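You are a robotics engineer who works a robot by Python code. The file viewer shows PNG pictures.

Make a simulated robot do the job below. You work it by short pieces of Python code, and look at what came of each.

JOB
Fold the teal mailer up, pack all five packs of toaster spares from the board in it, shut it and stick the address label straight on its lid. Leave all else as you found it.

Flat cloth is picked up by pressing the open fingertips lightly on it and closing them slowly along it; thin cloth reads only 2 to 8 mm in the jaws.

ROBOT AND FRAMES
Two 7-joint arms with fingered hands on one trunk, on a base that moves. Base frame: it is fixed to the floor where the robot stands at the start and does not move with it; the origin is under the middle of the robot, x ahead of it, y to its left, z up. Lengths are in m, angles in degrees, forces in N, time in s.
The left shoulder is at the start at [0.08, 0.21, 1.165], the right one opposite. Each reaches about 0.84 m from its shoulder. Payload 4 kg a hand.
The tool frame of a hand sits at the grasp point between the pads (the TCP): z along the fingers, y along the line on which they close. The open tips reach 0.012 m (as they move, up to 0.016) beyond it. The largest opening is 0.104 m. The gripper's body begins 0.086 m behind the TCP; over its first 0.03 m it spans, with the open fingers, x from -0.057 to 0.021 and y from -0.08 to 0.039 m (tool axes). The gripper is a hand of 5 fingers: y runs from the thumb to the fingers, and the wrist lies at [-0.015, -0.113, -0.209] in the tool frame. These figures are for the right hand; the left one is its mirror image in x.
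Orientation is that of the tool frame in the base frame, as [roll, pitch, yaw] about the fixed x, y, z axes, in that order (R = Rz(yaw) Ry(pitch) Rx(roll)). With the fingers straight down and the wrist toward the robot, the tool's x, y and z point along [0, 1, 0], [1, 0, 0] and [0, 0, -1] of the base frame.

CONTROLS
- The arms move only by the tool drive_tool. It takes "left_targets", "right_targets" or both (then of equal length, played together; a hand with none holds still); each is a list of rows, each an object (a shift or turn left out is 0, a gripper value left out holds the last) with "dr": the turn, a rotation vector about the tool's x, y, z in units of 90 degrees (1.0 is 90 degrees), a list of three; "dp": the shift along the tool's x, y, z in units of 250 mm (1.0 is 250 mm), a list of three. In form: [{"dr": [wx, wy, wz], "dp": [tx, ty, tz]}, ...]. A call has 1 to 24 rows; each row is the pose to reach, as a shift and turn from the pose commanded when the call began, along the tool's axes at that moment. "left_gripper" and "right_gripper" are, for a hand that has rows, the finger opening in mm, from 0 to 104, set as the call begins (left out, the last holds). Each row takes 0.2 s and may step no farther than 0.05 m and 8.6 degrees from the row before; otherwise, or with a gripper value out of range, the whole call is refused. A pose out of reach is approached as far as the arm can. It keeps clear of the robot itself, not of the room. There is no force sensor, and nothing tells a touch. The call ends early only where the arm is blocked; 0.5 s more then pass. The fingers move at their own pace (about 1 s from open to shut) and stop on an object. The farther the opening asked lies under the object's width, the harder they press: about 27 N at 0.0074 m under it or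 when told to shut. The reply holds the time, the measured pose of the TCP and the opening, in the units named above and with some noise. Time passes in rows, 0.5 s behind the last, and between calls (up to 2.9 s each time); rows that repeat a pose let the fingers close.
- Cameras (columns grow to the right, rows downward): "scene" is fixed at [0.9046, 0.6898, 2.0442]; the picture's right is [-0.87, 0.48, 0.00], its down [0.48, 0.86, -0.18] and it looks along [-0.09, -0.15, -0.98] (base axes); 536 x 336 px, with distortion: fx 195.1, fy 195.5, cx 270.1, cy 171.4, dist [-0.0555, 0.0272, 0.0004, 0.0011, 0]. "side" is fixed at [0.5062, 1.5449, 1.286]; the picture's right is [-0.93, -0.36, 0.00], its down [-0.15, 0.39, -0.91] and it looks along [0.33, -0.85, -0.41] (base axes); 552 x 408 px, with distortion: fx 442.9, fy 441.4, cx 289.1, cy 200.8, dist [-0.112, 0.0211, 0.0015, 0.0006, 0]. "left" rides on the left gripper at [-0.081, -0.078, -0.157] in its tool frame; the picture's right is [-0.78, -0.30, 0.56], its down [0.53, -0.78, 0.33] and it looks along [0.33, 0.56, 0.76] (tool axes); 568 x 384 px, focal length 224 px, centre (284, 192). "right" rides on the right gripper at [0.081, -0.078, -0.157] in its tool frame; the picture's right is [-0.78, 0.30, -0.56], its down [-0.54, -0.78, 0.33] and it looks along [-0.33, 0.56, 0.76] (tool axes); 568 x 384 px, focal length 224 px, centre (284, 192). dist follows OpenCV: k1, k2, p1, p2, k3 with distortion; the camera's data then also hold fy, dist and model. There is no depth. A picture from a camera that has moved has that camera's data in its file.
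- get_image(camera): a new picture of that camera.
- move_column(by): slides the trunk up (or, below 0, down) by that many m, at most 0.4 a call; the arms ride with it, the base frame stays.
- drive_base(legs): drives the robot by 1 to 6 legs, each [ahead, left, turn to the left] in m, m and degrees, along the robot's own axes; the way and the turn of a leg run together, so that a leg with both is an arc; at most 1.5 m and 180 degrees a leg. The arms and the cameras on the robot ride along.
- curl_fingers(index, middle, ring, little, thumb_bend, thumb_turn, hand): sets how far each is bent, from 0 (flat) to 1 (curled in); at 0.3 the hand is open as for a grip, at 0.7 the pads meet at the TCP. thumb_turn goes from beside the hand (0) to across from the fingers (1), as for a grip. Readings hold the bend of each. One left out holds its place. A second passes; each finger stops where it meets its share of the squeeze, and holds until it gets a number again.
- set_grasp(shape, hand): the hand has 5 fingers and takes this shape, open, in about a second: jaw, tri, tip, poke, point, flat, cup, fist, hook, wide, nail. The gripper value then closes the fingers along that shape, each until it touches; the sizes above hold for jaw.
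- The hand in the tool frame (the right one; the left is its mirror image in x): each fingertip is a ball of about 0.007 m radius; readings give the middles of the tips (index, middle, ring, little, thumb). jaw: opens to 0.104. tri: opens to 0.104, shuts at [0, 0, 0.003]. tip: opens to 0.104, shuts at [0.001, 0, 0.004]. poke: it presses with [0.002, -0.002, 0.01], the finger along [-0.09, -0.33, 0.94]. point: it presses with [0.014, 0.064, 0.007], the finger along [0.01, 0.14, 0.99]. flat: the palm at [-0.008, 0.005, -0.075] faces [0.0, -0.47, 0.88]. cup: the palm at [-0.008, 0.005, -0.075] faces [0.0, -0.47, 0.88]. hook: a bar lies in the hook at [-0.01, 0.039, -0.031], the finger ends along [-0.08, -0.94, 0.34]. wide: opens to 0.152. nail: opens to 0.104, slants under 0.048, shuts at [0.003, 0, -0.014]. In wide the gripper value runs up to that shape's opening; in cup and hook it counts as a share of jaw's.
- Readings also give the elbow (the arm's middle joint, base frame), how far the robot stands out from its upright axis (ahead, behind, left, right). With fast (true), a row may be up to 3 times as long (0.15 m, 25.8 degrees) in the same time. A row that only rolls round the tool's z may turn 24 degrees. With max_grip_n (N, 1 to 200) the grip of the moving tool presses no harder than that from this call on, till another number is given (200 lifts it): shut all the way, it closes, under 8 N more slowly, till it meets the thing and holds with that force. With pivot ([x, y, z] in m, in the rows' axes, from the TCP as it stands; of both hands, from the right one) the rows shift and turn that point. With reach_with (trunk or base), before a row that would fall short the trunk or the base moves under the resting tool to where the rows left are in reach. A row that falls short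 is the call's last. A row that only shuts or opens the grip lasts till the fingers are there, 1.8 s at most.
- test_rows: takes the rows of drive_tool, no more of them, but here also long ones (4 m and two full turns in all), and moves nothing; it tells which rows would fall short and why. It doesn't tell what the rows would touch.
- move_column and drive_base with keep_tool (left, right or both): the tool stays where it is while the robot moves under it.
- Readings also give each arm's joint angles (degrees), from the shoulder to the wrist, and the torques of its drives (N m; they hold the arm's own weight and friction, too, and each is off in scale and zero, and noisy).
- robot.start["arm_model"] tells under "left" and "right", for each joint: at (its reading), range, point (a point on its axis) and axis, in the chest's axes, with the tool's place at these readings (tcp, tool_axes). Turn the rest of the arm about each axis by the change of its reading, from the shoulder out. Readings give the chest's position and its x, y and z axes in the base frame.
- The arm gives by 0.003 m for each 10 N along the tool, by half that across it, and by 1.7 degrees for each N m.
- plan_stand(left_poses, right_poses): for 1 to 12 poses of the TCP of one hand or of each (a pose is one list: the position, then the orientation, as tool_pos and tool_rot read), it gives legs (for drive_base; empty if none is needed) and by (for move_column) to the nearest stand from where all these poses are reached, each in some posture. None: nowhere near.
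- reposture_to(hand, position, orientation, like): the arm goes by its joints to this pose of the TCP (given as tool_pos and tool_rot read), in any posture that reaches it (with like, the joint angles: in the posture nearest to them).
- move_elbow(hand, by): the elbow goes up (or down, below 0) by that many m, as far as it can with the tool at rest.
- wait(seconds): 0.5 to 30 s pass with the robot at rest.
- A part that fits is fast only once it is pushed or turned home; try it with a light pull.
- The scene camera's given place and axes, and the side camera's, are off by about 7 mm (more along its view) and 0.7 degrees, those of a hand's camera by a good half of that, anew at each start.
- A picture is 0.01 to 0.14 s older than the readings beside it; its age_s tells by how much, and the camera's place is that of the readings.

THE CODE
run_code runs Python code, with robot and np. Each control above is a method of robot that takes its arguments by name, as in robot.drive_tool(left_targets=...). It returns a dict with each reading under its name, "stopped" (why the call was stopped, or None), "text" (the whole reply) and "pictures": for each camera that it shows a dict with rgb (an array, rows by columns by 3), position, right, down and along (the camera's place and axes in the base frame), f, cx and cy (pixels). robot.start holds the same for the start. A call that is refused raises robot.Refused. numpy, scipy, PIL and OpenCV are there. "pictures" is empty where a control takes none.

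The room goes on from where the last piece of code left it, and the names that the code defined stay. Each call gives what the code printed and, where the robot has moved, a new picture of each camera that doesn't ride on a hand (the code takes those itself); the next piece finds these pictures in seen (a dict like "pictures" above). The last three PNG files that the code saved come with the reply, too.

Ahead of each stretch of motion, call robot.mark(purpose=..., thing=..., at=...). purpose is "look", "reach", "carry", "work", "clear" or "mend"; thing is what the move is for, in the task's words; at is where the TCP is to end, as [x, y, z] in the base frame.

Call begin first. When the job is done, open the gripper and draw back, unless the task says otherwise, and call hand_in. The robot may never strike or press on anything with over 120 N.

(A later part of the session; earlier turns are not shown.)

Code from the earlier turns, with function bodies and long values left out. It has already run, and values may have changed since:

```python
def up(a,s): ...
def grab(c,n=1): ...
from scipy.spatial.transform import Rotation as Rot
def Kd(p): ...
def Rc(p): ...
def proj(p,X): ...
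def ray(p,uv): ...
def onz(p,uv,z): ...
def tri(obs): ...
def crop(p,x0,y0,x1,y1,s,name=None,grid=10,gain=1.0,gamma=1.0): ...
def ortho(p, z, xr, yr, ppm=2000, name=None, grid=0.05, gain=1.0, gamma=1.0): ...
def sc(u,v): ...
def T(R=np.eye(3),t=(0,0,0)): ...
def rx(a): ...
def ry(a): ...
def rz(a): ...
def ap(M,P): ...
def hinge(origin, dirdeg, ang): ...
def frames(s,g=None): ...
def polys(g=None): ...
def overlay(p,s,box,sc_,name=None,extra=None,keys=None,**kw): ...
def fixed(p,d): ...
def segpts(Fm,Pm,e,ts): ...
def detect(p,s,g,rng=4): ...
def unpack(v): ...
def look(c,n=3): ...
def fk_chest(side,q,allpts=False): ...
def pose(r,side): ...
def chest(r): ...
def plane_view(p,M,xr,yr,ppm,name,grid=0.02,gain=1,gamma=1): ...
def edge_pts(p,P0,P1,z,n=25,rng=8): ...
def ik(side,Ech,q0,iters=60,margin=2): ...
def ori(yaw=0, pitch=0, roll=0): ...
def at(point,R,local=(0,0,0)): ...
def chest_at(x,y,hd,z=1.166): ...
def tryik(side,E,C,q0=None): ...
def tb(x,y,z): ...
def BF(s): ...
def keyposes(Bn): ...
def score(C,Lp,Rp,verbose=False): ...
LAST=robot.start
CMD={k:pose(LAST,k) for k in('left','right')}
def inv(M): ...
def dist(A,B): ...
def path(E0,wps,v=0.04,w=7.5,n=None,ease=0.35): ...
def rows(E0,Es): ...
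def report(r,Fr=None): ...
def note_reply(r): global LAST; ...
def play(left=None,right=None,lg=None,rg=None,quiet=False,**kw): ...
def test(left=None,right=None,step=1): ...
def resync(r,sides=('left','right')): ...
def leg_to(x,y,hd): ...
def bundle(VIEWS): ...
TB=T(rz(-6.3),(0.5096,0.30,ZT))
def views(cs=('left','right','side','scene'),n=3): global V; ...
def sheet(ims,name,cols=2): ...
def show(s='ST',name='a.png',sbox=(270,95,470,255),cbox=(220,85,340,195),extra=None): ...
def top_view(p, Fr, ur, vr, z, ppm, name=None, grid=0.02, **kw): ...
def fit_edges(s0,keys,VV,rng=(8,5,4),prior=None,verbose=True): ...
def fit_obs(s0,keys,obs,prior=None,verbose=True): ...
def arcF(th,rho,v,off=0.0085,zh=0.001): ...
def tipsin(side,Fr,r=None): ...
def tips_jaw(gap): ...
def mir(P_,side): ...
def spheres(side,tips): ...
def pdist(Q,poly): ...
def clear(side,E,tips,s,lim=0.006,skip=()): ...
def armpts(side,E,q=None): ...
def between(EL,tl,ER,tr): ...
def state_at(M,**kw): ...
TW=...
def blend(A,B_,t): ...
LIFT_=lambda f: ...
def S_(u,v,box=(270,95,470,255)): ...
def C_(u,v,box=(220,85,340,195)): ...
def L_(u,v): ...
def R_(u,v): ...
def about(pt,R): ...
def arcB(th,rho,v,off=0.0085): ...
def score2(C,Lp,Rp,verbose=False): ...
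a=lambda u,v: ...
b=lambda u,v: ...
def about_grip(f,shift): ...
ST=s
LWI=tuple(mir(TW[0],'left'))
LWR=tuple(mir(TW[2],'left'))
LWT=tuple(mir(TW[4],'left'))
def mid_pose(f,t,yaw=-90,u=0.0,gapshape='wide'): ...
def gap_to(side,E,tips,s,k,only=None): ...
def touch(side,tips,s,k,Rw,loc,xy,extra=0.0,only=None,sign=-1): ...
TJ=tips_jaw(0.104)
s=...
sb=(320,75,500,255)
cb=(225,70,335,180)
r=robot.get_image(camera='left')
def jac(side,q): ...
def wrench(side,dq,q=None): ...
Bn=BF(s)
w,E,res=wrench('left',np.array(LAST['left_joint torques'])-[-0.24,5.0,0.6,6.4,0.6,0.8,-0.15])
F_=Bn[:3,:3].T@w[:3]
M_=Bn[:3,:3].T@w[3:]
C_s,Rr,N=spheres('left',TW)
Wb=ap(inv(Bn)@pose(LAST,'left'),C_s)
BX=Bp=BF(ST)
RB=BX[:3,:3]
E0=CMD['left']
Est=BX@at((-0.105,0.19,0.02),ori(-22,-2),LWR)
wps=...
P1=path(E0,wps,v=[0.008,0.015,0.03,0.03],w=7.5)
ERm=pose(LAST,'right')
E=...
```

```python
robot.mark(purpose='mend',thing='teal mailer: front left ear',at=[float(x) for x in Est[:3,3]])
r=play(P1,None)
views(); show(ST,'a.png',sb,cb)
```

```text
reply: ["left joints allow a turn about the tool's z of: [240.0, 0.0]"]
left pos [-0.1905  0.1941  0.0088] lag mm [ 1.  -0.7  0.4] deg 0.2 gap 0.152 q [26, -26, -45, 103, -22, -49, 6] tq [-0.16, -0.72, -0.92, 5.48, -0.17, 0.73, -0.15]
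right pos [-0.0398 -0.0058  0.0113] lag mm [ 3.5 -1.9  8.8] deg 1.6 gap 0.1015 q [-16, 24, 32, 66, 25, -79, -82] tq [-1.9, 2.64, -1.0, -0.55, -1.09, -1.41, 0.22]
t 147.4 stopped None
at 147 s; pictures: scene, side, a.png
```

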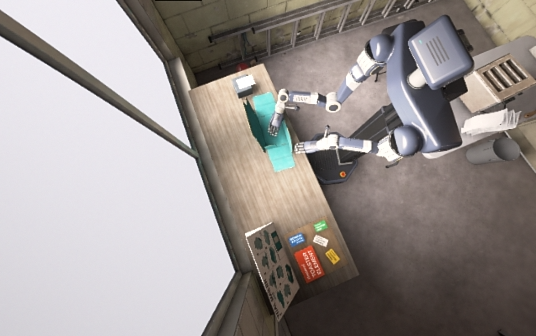

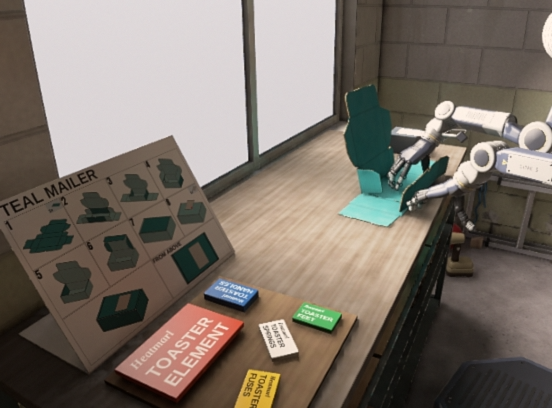

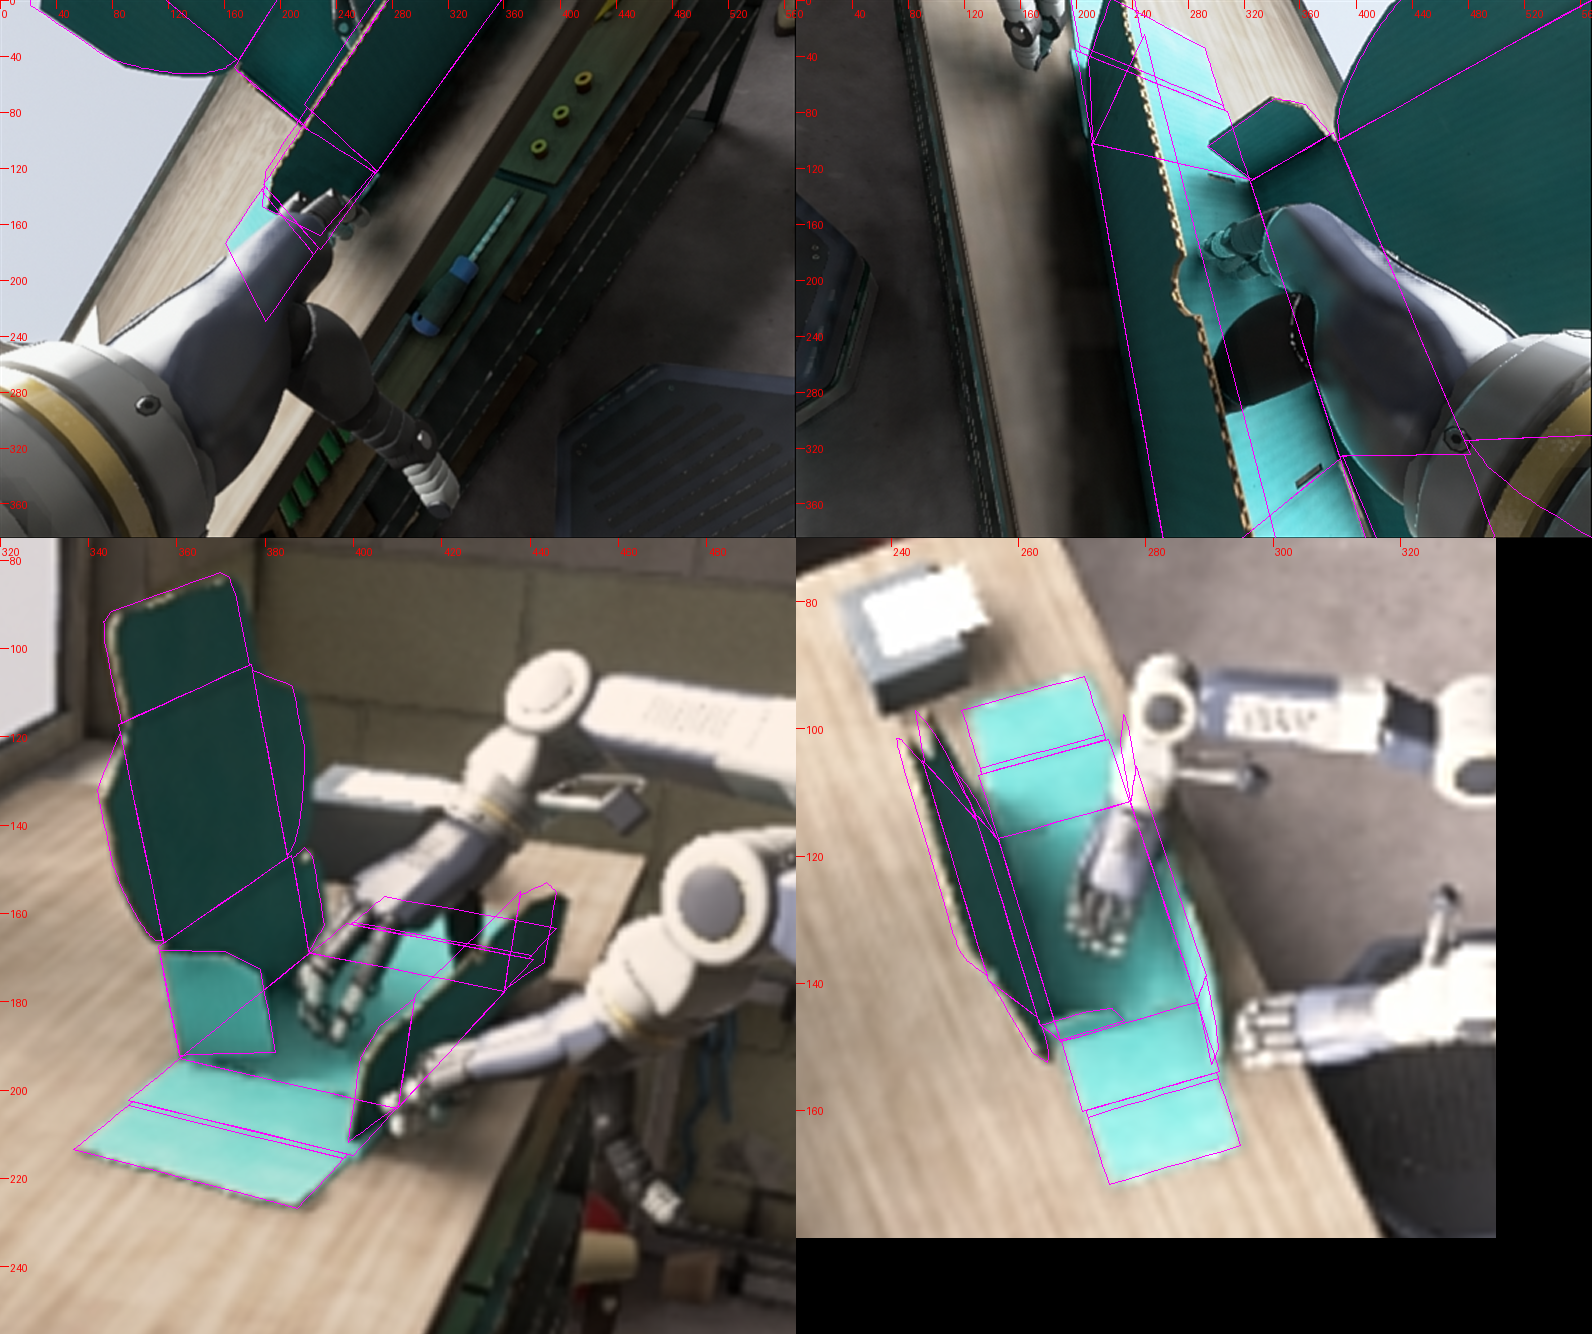

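```python
ST.update(F=83,FL=7,B=75.5)
def ear_pose(th,Fd,yw,loc,rho,z,pitch=-2,st0=None):
    st=dict(st0 or ST,F=Fd,FL=th); h=(z-0.001-rho*np.sin(np.radians(th))*np.cos(np.radians(Fd)))
    E,n,c=touch('left',TW,st,'FL',RB@ori(yw,pitch),loc,(rho,h))
    print(th,n,c.round(3),'idx',ap(inv(BX)@E,LWI).round(3),'ring',ap(inv(BX)@E,LWR).round(3),'thumb',ap(inv(BX)@E,LWT).round(3),clear('left',E,TW,st,lim=0.006,skip=('FL',)),between(E,TW,ERm,TJ)); return E
wA=[ear_pose(7,83,-22,LWR,0.062,0.0155),ear_pose(22,85,-34,LWR,0.062,0.0165),ear_pose(37,85,-47,LWR,0.062,0.018),ear_pose(52,85,-60,LWR,0.061,0.0195)]
wB=[ear_pose(70,85,-76,LWR,0.06,0.021),ear_pose(90,83,-90,LWR,0.06,0.023),ear_pose(110,82,-93,LWI,0.032,0.023),ear_pose(130,81,-94,LWI,0.036,0.024),ear_pose(150,80,-95,LWI,0.042,0.023),ear_pose(166,79,-96,LWI,0.047,0.022)]
P1=path(CMD['left'],wA,v=[0.015,0.009,0.01,0.012],w=6.5); print(len(P1)); test(P1,None)
robot.mark(purpose='work',thing='teal mailer: front left ear',at=[float(x) for x in wA[-1][:3,3]])
r=play(P1,None)
views(); show(dict(ST,F=85,FL=52),'a.png',sb,cb)
```

```text
7 ringT [ 0.062  0.014 -0.009] idx [[-0.092  0.152  0.014]] ring [[-0.079  0.183  0.015]] thumb [[-0.243  0.217  0.02 ]] OL/ringT:5 L camera - R forearm 85 mm
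22 ringT [ 0.062  0.013 -0.009] idx [[-0.082  0.153  0.015]] ring [[-0.062  0.181  0.016]] thumb [[-0.215  0.248  0.022]] OL/middleT:5 L indexT - R indexT 114 mm
37 ringT [ 0.062  0.014 -0.008] idx [[-0.072  0.152  0.017]] ring [[-0.047  0.175  0.018]] thumb [[-0.181  0.275  0.023]]  L indexT - R indexT 109 mm
52 ringT [ 0.061  0.014 -0.009] idx [[-0.065  0.148  0.019]] ring [[-0.035  0.164  0.019]] thumb [[-0.143  0.292  0.025]]  L indexT - R indexT 101 mm
70 ringT [ 0.06   0.015 -0.009] idx [[-0.057  0.141  0.02 ]] ring [[-0.025  0.149  0.021]] thumb [[-0.093  0.301  0.027]]  L middleT - R indexT 88 mm
90 middleT [ 0.043  0.016 -0.009] idx [[-0.052  0.129  0.023]] ring [[-0.019  0.129  0.023]] thumb [[-0.048  0.293  0.029]]  L ringT - R indexT 69 mm
110 indexT [ 0.032  0.018 -0.009] idx [[-0.046  0.117  0.024]] ring [[-0.013  0.115  0.025]] thumb [[-0.034  0.28   0.03 ]] BL/littleT:0 BL/little2:0 L ringT - R indexT 55 mm
130 indexT [ 0.036  0.019 -0.008] idx [[-0.047  0.103  0.025]] ring [[-0.013  0.1    0.026]] thumb [[-0.031  0.267  0.032]] BL/little2:4 BL/little1:6 L ringT - R index2 41 mm
150 indexT [ 0.042  0.018 -0.008] idx [[-0.052  0.088  0.024]] ring [[-0.018  0.084  0.025]] thumb [[-0.033  0.251  0.031]]  L ringT - R index2 26 mm
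166 indexT [ 0.047  0.019 -0.009] idx [[-0.061  0.076  0.024]] ring [[-0.027  0.072  0.025]] thumb [[-0.04   0.239  0.03 ]]  L ringT - R index2 18 mm
11
left every row is in reach
left fingertips at the last pose, as now bent (base frame): [[0.614, 0.4, 0.78], [0.63, 0.403, 0.779], [0.646, 0.408, 0.782], [0.662, 0.419, 0.804], [0.567, 0.559, 0.786]]
reply: ["left joints allow a turn about the tool's z of: [170.0, -150.0]"]
left pos [-0.0997  0.2223  0.0071] lag mm [ 0.6  1.  -0.7] deg 0.4 gap 0.1516 q [25, 1, -34, 90, 25, -66, -47] tq [-0.66, 4.08, 0.94, 6.74, 0.65, 0.85, -0.06]
right pos [-0.0398 -0.0057  0.0113] lag mm [ 3.5 -1.8  8.8] deg 1.6 gap 0.1015 q [-16, 24, 33, 66, 25, -79, -82] tq [-2.05, 2.52, -1.09, -0.36, -1.02, -1.32, 0.23]
t 150.1 stopped None
at 150 s; pictures: scene, side, a.png
```

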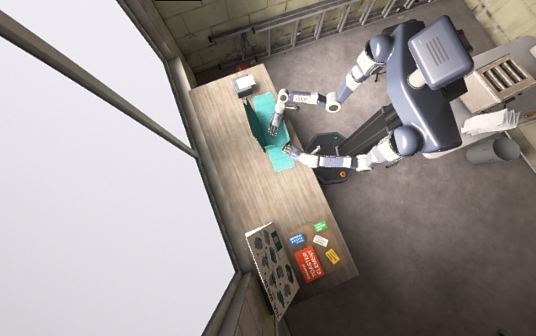

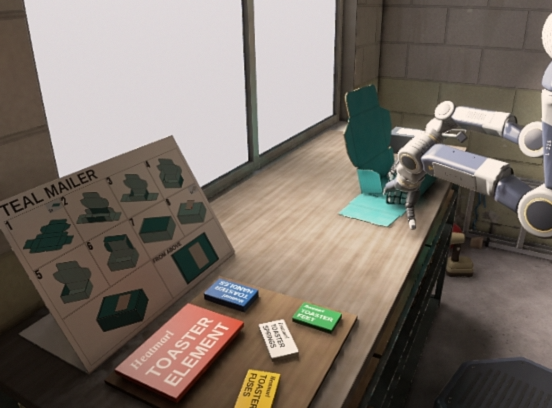

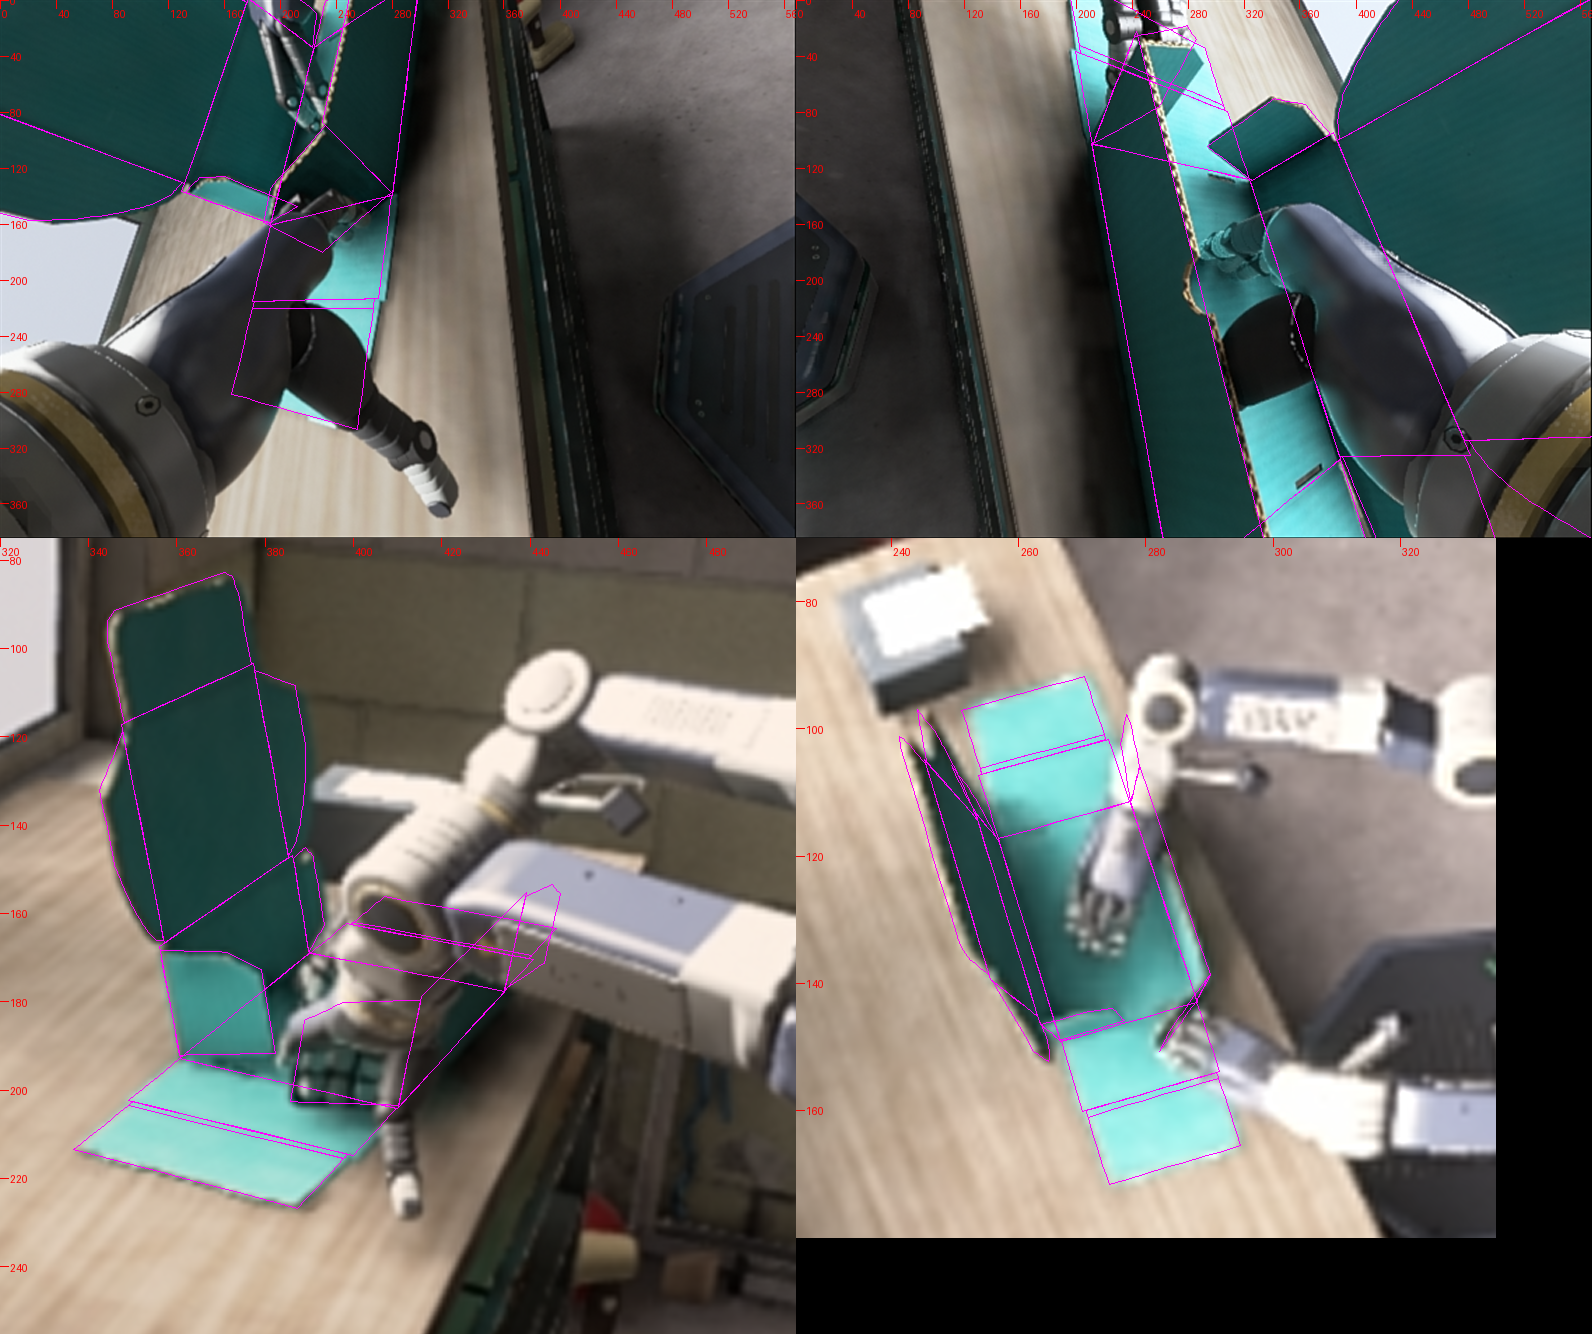

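```python
P1=path(CMD['left'],wB,v=0.011,w=6); print(len(P1)); test(P1,None)
robot.mark(purpose='work',thing='teal mailer: front left ear',at=[float(x) for x in wB[-1][:3,3]])
r=play(P1,None)
views(); show(dict(ST,F=79,FL=166),'a.png',sb,cb)
```

```text
12
left every row is in reach
left fingertips at the last pose, as now bent (base frame): [[0.602, 0.329, 0.785], [0.618, 0.323, 0.783], [0.633, 0.317, 0.787], [0.652, 0.316, 0.809], [0.658, 0.485, 0.791]]
reply: ["left joints allow a turn about the tool's z of: [60.0, -200.0]"]
left pos [-0.0465  0.157   0.0136] lag mm [0.1 0.2 0.6] deg 0.3 gap 0.1517 q [10, 30, -37, 62, 50, -73, -71] tq [-0.51, 9.59, 2.58, 5.6, 0.82, 0.05, -0.26]
right pos [-0.0398 -0.0057  0.0113] lag mm [ 3.5 -1.8  8.8] deg 1.6 gap 0.1015 q [-16, 24, 33, 66, 25, -79, -82] tq [-1.8, 2.64, -1.01, -0.5, -1.11, -1.32, 0.23]
t 153.0 stopped None
at 153 s; pictures: scene, side, a.png
```

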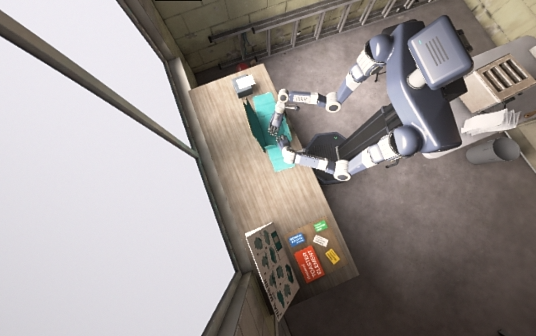

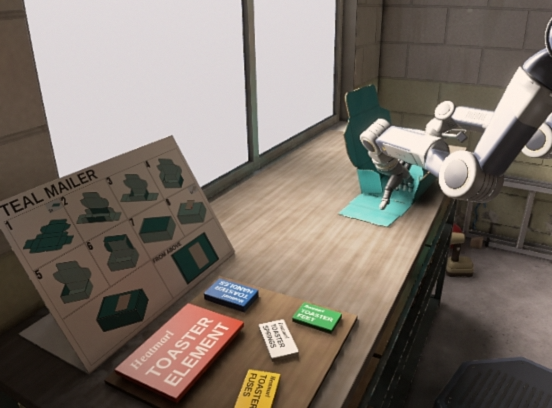

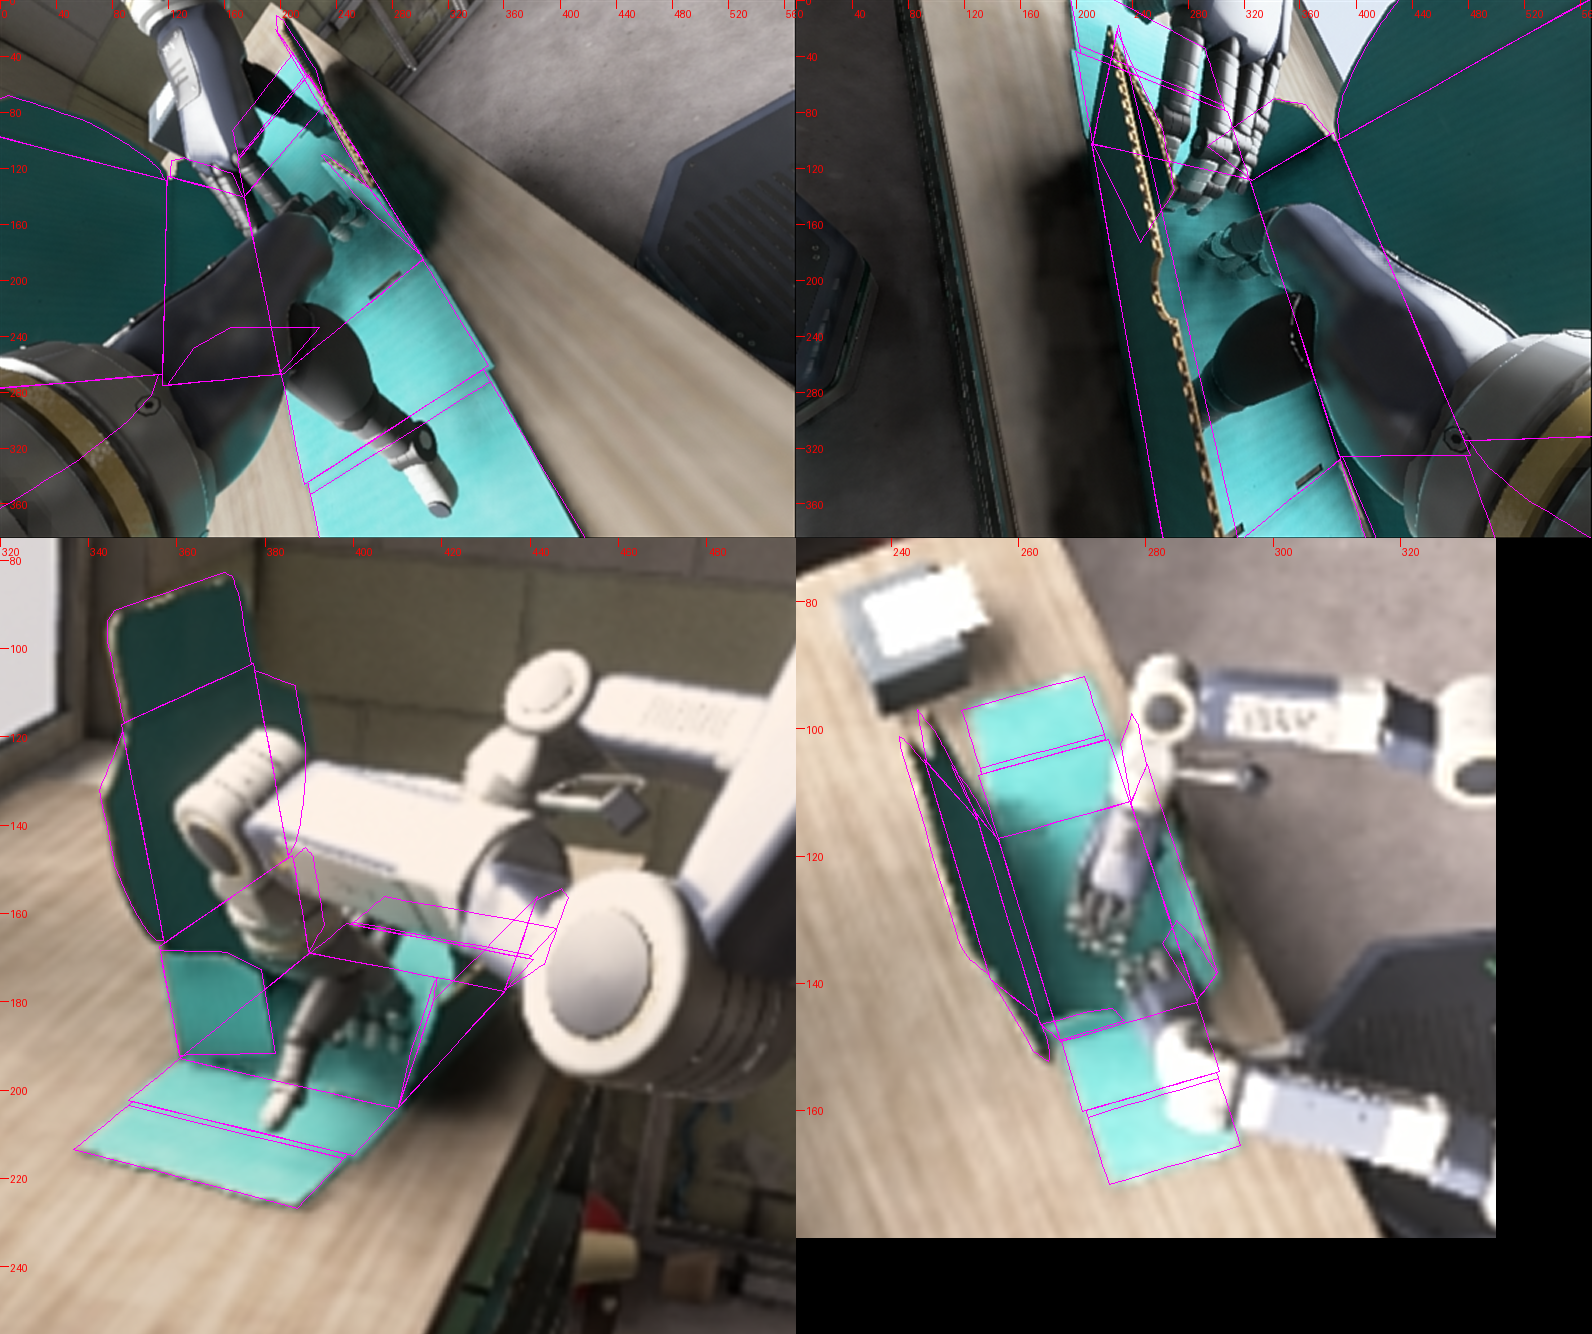

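```python
s=fit_edges(dict(ST,F=77,FL=166),['x','y','yaw','B','F','BL','BR','FR'],[V['left'],V['right'],V['scene'],V['side']],rng=(6,4,3))
ST.update(x=s['x'],y=s['y'],yaw=s['yaw']); BX=Bp=BF(ST); RB=BX[:3,:3]
S1=dict(ST,F=78,FL=86,B=75.5,BL=86)
BT=TB@T(rz(0),(0.037,0.04,0)); S2=state_at(BT,F=78,FL=86,B=75.5,BL=86)
H=T(ori(92,0),(-0.058,0.043,0.021))
print('hook',clear('right',BX@H,TJ,S1,lim=0.012),np.round(armpts('right',BX@H)[0]),np.round(armpts('right',BT@H)[0]))
PRESS=T(ori(72,0),(0.012,-0.085,0.0025)); print('press',ap(PRESS,TJ).round(3),np.round(armpts('right',BT@PRESS)[0]))
T70=tips_jaw(0.07)
LP=[BT@at((-0.063,0.25,-0.036),ori(-75,33),LWR), BT@at((-0.04,0.215,0.10),ori(-82,42),LWR), BT@at((0.0,0.13,0.14),ori(-90,55),(0.011,0.042,0.007)),
    BT@at((-0.012,0.108,0.088),ori(-90,60)),BT@at((-0.012,0.097,0.072),ori(-90,32)),BT@at((-0.012,0.09,0.045),ori(-90,0)),BT@at((-0.012,0.118,0.035),ori(-90,-3))]
C=chest(LAST); print(score2(C,LP,[BT@PRESS],True))
best=[]
for hd in (-25,-15,-5):
  for tx in (-0.40,-0.36):
    for ty in (0.22,0.28,0.34):
      for dz in (0.03,0.09):
        p=tb(tx,ty,0); Cc=T(rz(hd-6.3),(p[0],p[1],1.165+dz)); best.append((score2(Cc,LP,[BT@PRESS]),hd,tx,ty,dz))
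best.sort(); print(np.round(best[:8],2))
```

```text
[12, 4, 27, 11] x 0.6434(0.0005) y 0.2446(0.0007) yaw -12.46(0.2) B 75.22(0.3) F 74.1(2) BL 103.2(2) BR -11(1e+01) FR -8(1e+01)
hook F/indexT:5 F/index2:7 base/middleT:7 FL/middle1:7 base/indexT:8 base/thumbT:8 FL/middle2:9 [ -13.   34.   23.   54.   23.  -96. -105.] [-28.  12.  22.  81.  32. -98. -97.]
press [[ 0.025 -0.027 -0.   ]
 [ 0.041 -0.032 -0.002]
 [ 0.057 -0.037  0.002]
 [ 0.071 -0.044  0.022]
 [-0.007 -0.142  0.   ]] [ -10.   25.   28.   63.   25.  -94. -102.]
left 0.000 [  53   -6    9   56   54 -100 -139] [[-0.27, 0.37, 0.2], [-0.11, 0.55, 0.02]]
left 0.000 [  51  -10   -1   79   69 -110 -118] [[-0.29, 0.36, 0.2], [-0.05, 0.53, 0.11]]
left 0.000 [  42    0  -20   75   90  -97 -105] [[-0.25, 0.4, 0.2], [0.04, 0.44, 0.14]]
left 0.000 [  36    2  -26   65   99  -89 -114] [[-0.24, 0.41, 0.2], [0.04, 0.39, 0.09]]
left 0.000 [ 33  -1 -30  85  69 -77 -91] [[-0.25, 0.41, 0.2], [0.04, 0.34, 0.19]]
left 0.000 [ 20  10 -41  90  37 -75 -56] [[-0.2, 0.42, 0.2], [0.04, 0.24, 0.25]]
left 0.000 [ 23   7 -40  91  34 -78 -59] [[-0.21, 0.42, 0.2], [0.04, 0.26, 0.25]]
right 0.000 [ -10   25   28   63   25  -94 -102] [[-0.23, -0.0, 0.22], [0.03, -0.16, 0.21]]
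1.4011065245300103
[[  0.05 -15.    -0.4    0.34   0.09]
 [  0.07 -25.    -0.36   0.34   0.09]
 [  0.13 -25.    -0.4    0.34   0.03]
 [  0.17  -5.    -0.4    0.34   0.09]
 [  0.18 -15.    -0.36   0.34   0.09]
 [  0.19  -5.    -0.4    0.28   0.09]
 [  0.2  -15.    -0.4    0.28   0.09]
 [  0.33 -15.    -0.4    0.34   0.03]]
at 153 s; pictures: none, as the robot has not moved
```

```python
ELw=TB@at((-0.02,0.235,0.045),ori(-78,10),LWR)
wL=[wB[4],wB[3],wB[2],T(t=RB@np.array([0,0.008,0.003]))@wB[1],BX@at((-0.035,0.19,0.04),ori(-82,3),LWR),ELw]
PL=path(CMD['left'],wL,v=[0.018]*4+[0.03,0.035],w=6); print(len(PL))
E0=CMD['right']; e0=inv(BX)@E0
up=T(t=(0,0,0.019))@E0
PR=[E0]*4+path(E0,[T(t=RB@np.array([0.004,-0.002,0.016]))@E0,BX@T(ori(75,0),(-0.04,0.004,0.022)),BX@T(ori(90,0),(-0.05,0.03,0.021)),BX@H],v=[0.01,0.02,0.015,0.008],w=7); print(len(PR))
for i in range(max(len(PL),len(PR))):
    a,b=PL[min(i,len(PL)-1)],PR[min(i,len(PR)-1)]; print(i,ap(inv(BX)@a,LWI).round(3),clear('right',b,TJ,S1,lim=0.006,skip=('base',)),between(a,TW,b,TJ))
Hend=BT@T(t=(-0.005,0.006,0))@H
PD=path(BX@H,[blend(BX@H,Hend,0.5),Hend],v=0.016,ease=0.7); print(len(PD))
test(PL,PR+PD); print(between(ELw,TW,Hend,TJ))
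```

```text
12
14
0 [[-0.051  0.084  0.024]] table/middleT:-9 table/indexT:-8 table/thumbT:-8 F/thumbT:-7 table/ringT:-5 F/thumb:-4 table/middle2:1 L ringT - R index2 23 mm
1 [[-0.046  0.097  0.025]] table/middleT:-9 table/indexT:-8 table/thumbT:-8 F/thumbT:-7 table/ringT:-5 F/thumb:-4 table/middle2:1 L ringT - R index2 37 mm
2 [[-0.044  0.113  0.024]] table/middleT:-9 table/indexT:-8 table/thumbT:-8 F/thumbT:-7 table/ringT:-5 F/thumb:-4 table/middle2:1 L ringT - R index2 53 mm
3 [[-0.048  0.127  0.025]] table/middleT:-9 table/indexT:-8 table/thumbT:-8 F/thumbT:-7 table/ringT:-5 F/thumb:-4 table/middle2:1 L ringT - R index2 68 mm
4 [[-0.054  0.148  0.029]] F/thumbT:-4 table/middleT:-1 F/thumb:0 table/indexT:0 table/thumbT:1 table/ringT:3 L ringT - R index2 92 mm
5 [[-0.065  0.178  0.037]] F/thumbT:-1 F/thumb:3 L ringT - R index2 126 mm
6 [[-0.08   0.199  0.04 ]] F/thumbT:4 L ringT - R indexT 148 mm
7 [[-0.104  0.217  0.042]]  L ringT - R indexT 164 mm
8 [[-0.132  0.23   0.044]]  L ringT - R indexT 176 mm
9 [[-0.162  0.239  0.044]]  L ringT - R indexT 185 mm
10 [[-0.192  0.244  0.044]]  L ringT - R indexT 188 mm
11 [[-0.22   0.247  0.044]]  L ringT - R indexT 195 mm
12 [[-0.22   0.247  0.044]]  L ringT - R indexT 188 mm
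13 [[-0.22   0.247  0.044]] F/indexT:5 L ringT - R indexT 183 mm
11
left every row is in reach
left fingertips at the last pose, as now bent (base frame): [[0.482, 0.532, 0.805], [0.499, 0.533, 0.805], [0.515, 0.534, 0.808], [0.533, 0.546, 0.828], [0.471, 0.696, 0.776]]
right every row is in reach
right fingertips at the last pose, as now bent (base frame): [[0.492, 0.45, 0.779], [0.511, 0.451, 0.779], [0.525, 0.45, 0.781], [0.541, 0.446, 0.801], [0.491, 0.332, 0.781]]
L middleT - R middle1 67 mm
at 153 s; pictures: scene, side
```

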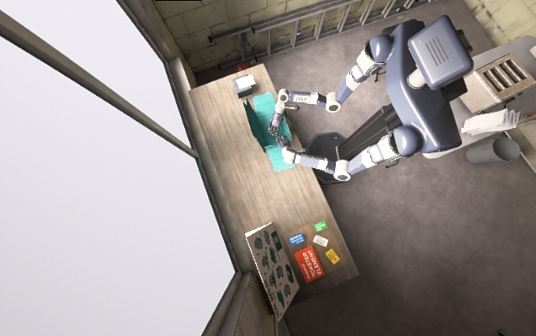

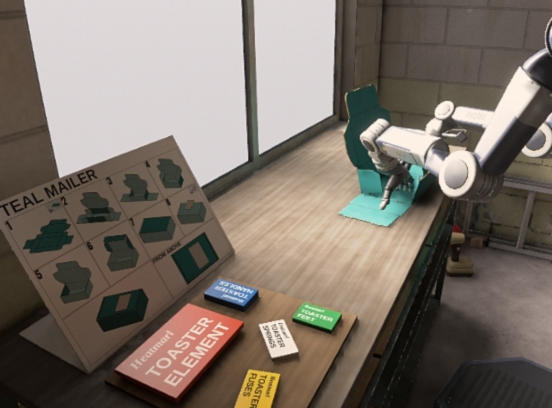

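```python
robot.mark(purpose='mend',thing='teal mailer: draw it back to the table edge',at=[float(x) for x in (BX@H)[:3,3]])
r=play([CMD['left']]*6+PL,[CMD['right']]*6+PR)
views(); show(S1,'a.png',sb,cb)
```

```text
reply: ["left joints allow a turn about the tool's z of: [60.0, 0.0]", "right joints allow a turn about the tool's z of: [250.0, -80.0]"]
left pos [-0.2368  0.322   0.0173] lag mm [1.7 0.  0.7] deg 0.4 gap 0.1517 q [51, -25, -10, 106, 41, -94, -107] tq [-0.4, -1.14, 0.31, 4.69, 1.02, -0.33, -0.17]
right pos [-0.0594  0.0436  0.0218] lag mm [-1.4  0.6  0.8] deg 0.3 gap 0.1032 q [-13, 32, 22, 56, 24, -96, -105] tq [-0.25, 11.93, -0.04, 6.58, 0.95, -0.32, 0.17]
t 157.9 stopped None
at 158 s; pictures: scene, side, a.png
```

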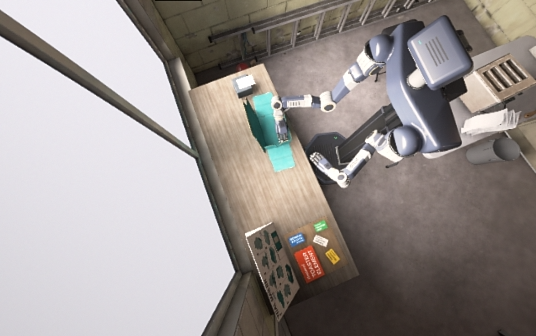

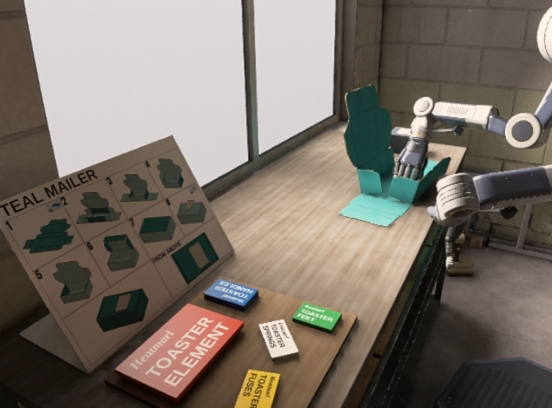

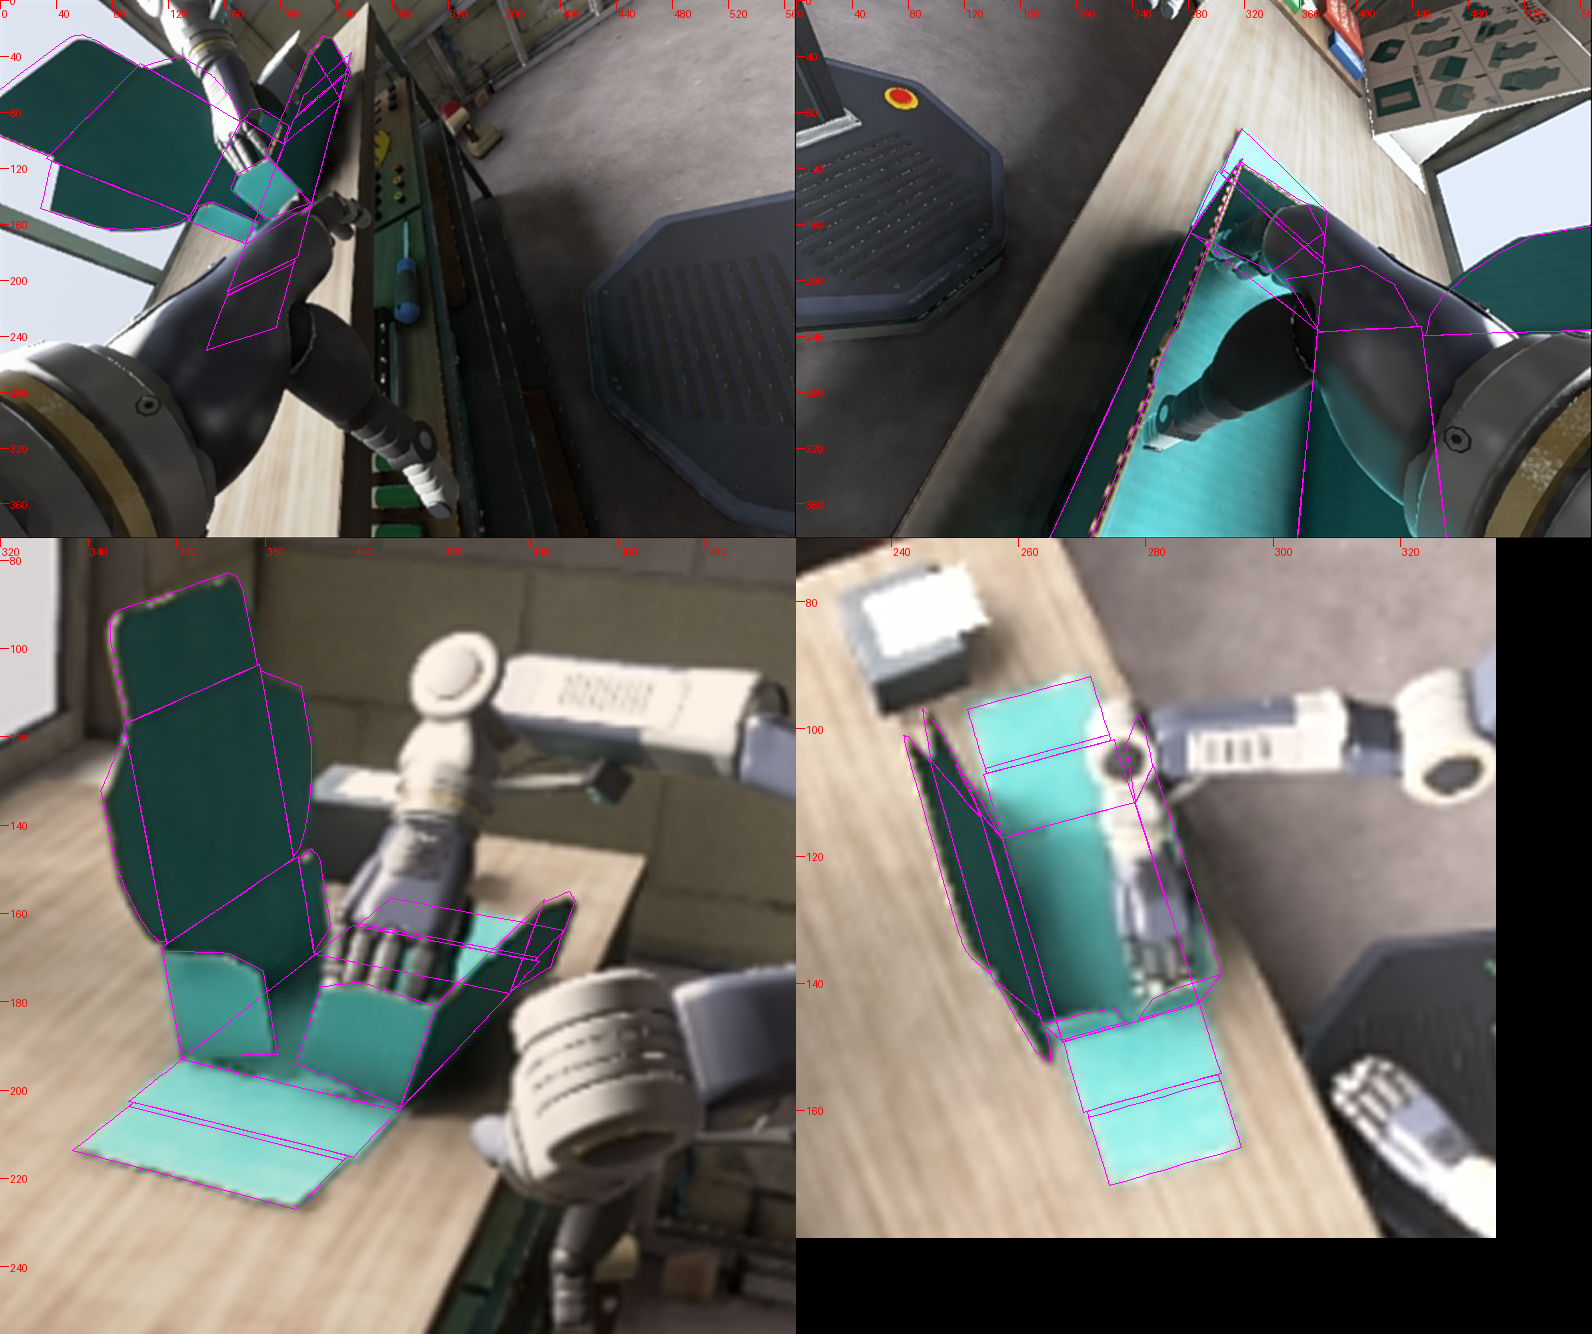

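```python
robot.mark(purpose='mend',thing='teal mailer: draw it back to the table edge',at=[float(x) for x in Hend[:3,3]])
r=play(None,PD)
views(); sb=(335,75,515,255); cb=(240,85,350,195)
s=fit_edges(S2,['x','y','yaw','B','F','BL','FL','BR','FR'],[V['left'],V['right'],V['scene'],V['side']],rng=(10,6,4,3))
print('table',ap(inv(TB),(s['x'],s['y'],0.76)),s['yaw']+6.3)
show(s,'a.png',sb,cb)
```

```text
reply: ["right joints allow a turn about the tool's z of: [190.0, -140.0]"]
left pos [-0.237   0.3222  0.0168] lag mm [1.6 0.2 0.2] deg 0.4 gap 0.1517 q [51, -25, -10, 105, 41, -94, -107] tq [-0.31, -0.81, 0.06, 5.09, 0.96, -0.3, -0.15]
right pos [-0.1777  0.1112  0.0215] lag mm [0.2 0.2 0.5] deg 0.4 gap 0.1044 q [-27, 10, 19, 83, 34, -97, -95] tq [-0.7, 6.87, 0.02, 6.43, 1.07, -0.04, 0.21]
t 160.6 stopped None
[6, 2, 34, 11] x 0.5576(0.0006) y 0.3329(0.0004) yaw -3.681(0.1) B 75.81(0.3) F 93.22(5) BL 86(1e+01) FL 89.46(2e+01) BR -11(1e+01) FR 6.762(2e+01)
table [[ 0.0441  0.0379 -0.0005]] 2.619248596738108
at 161 s; pictures: scene, side, a.png
```

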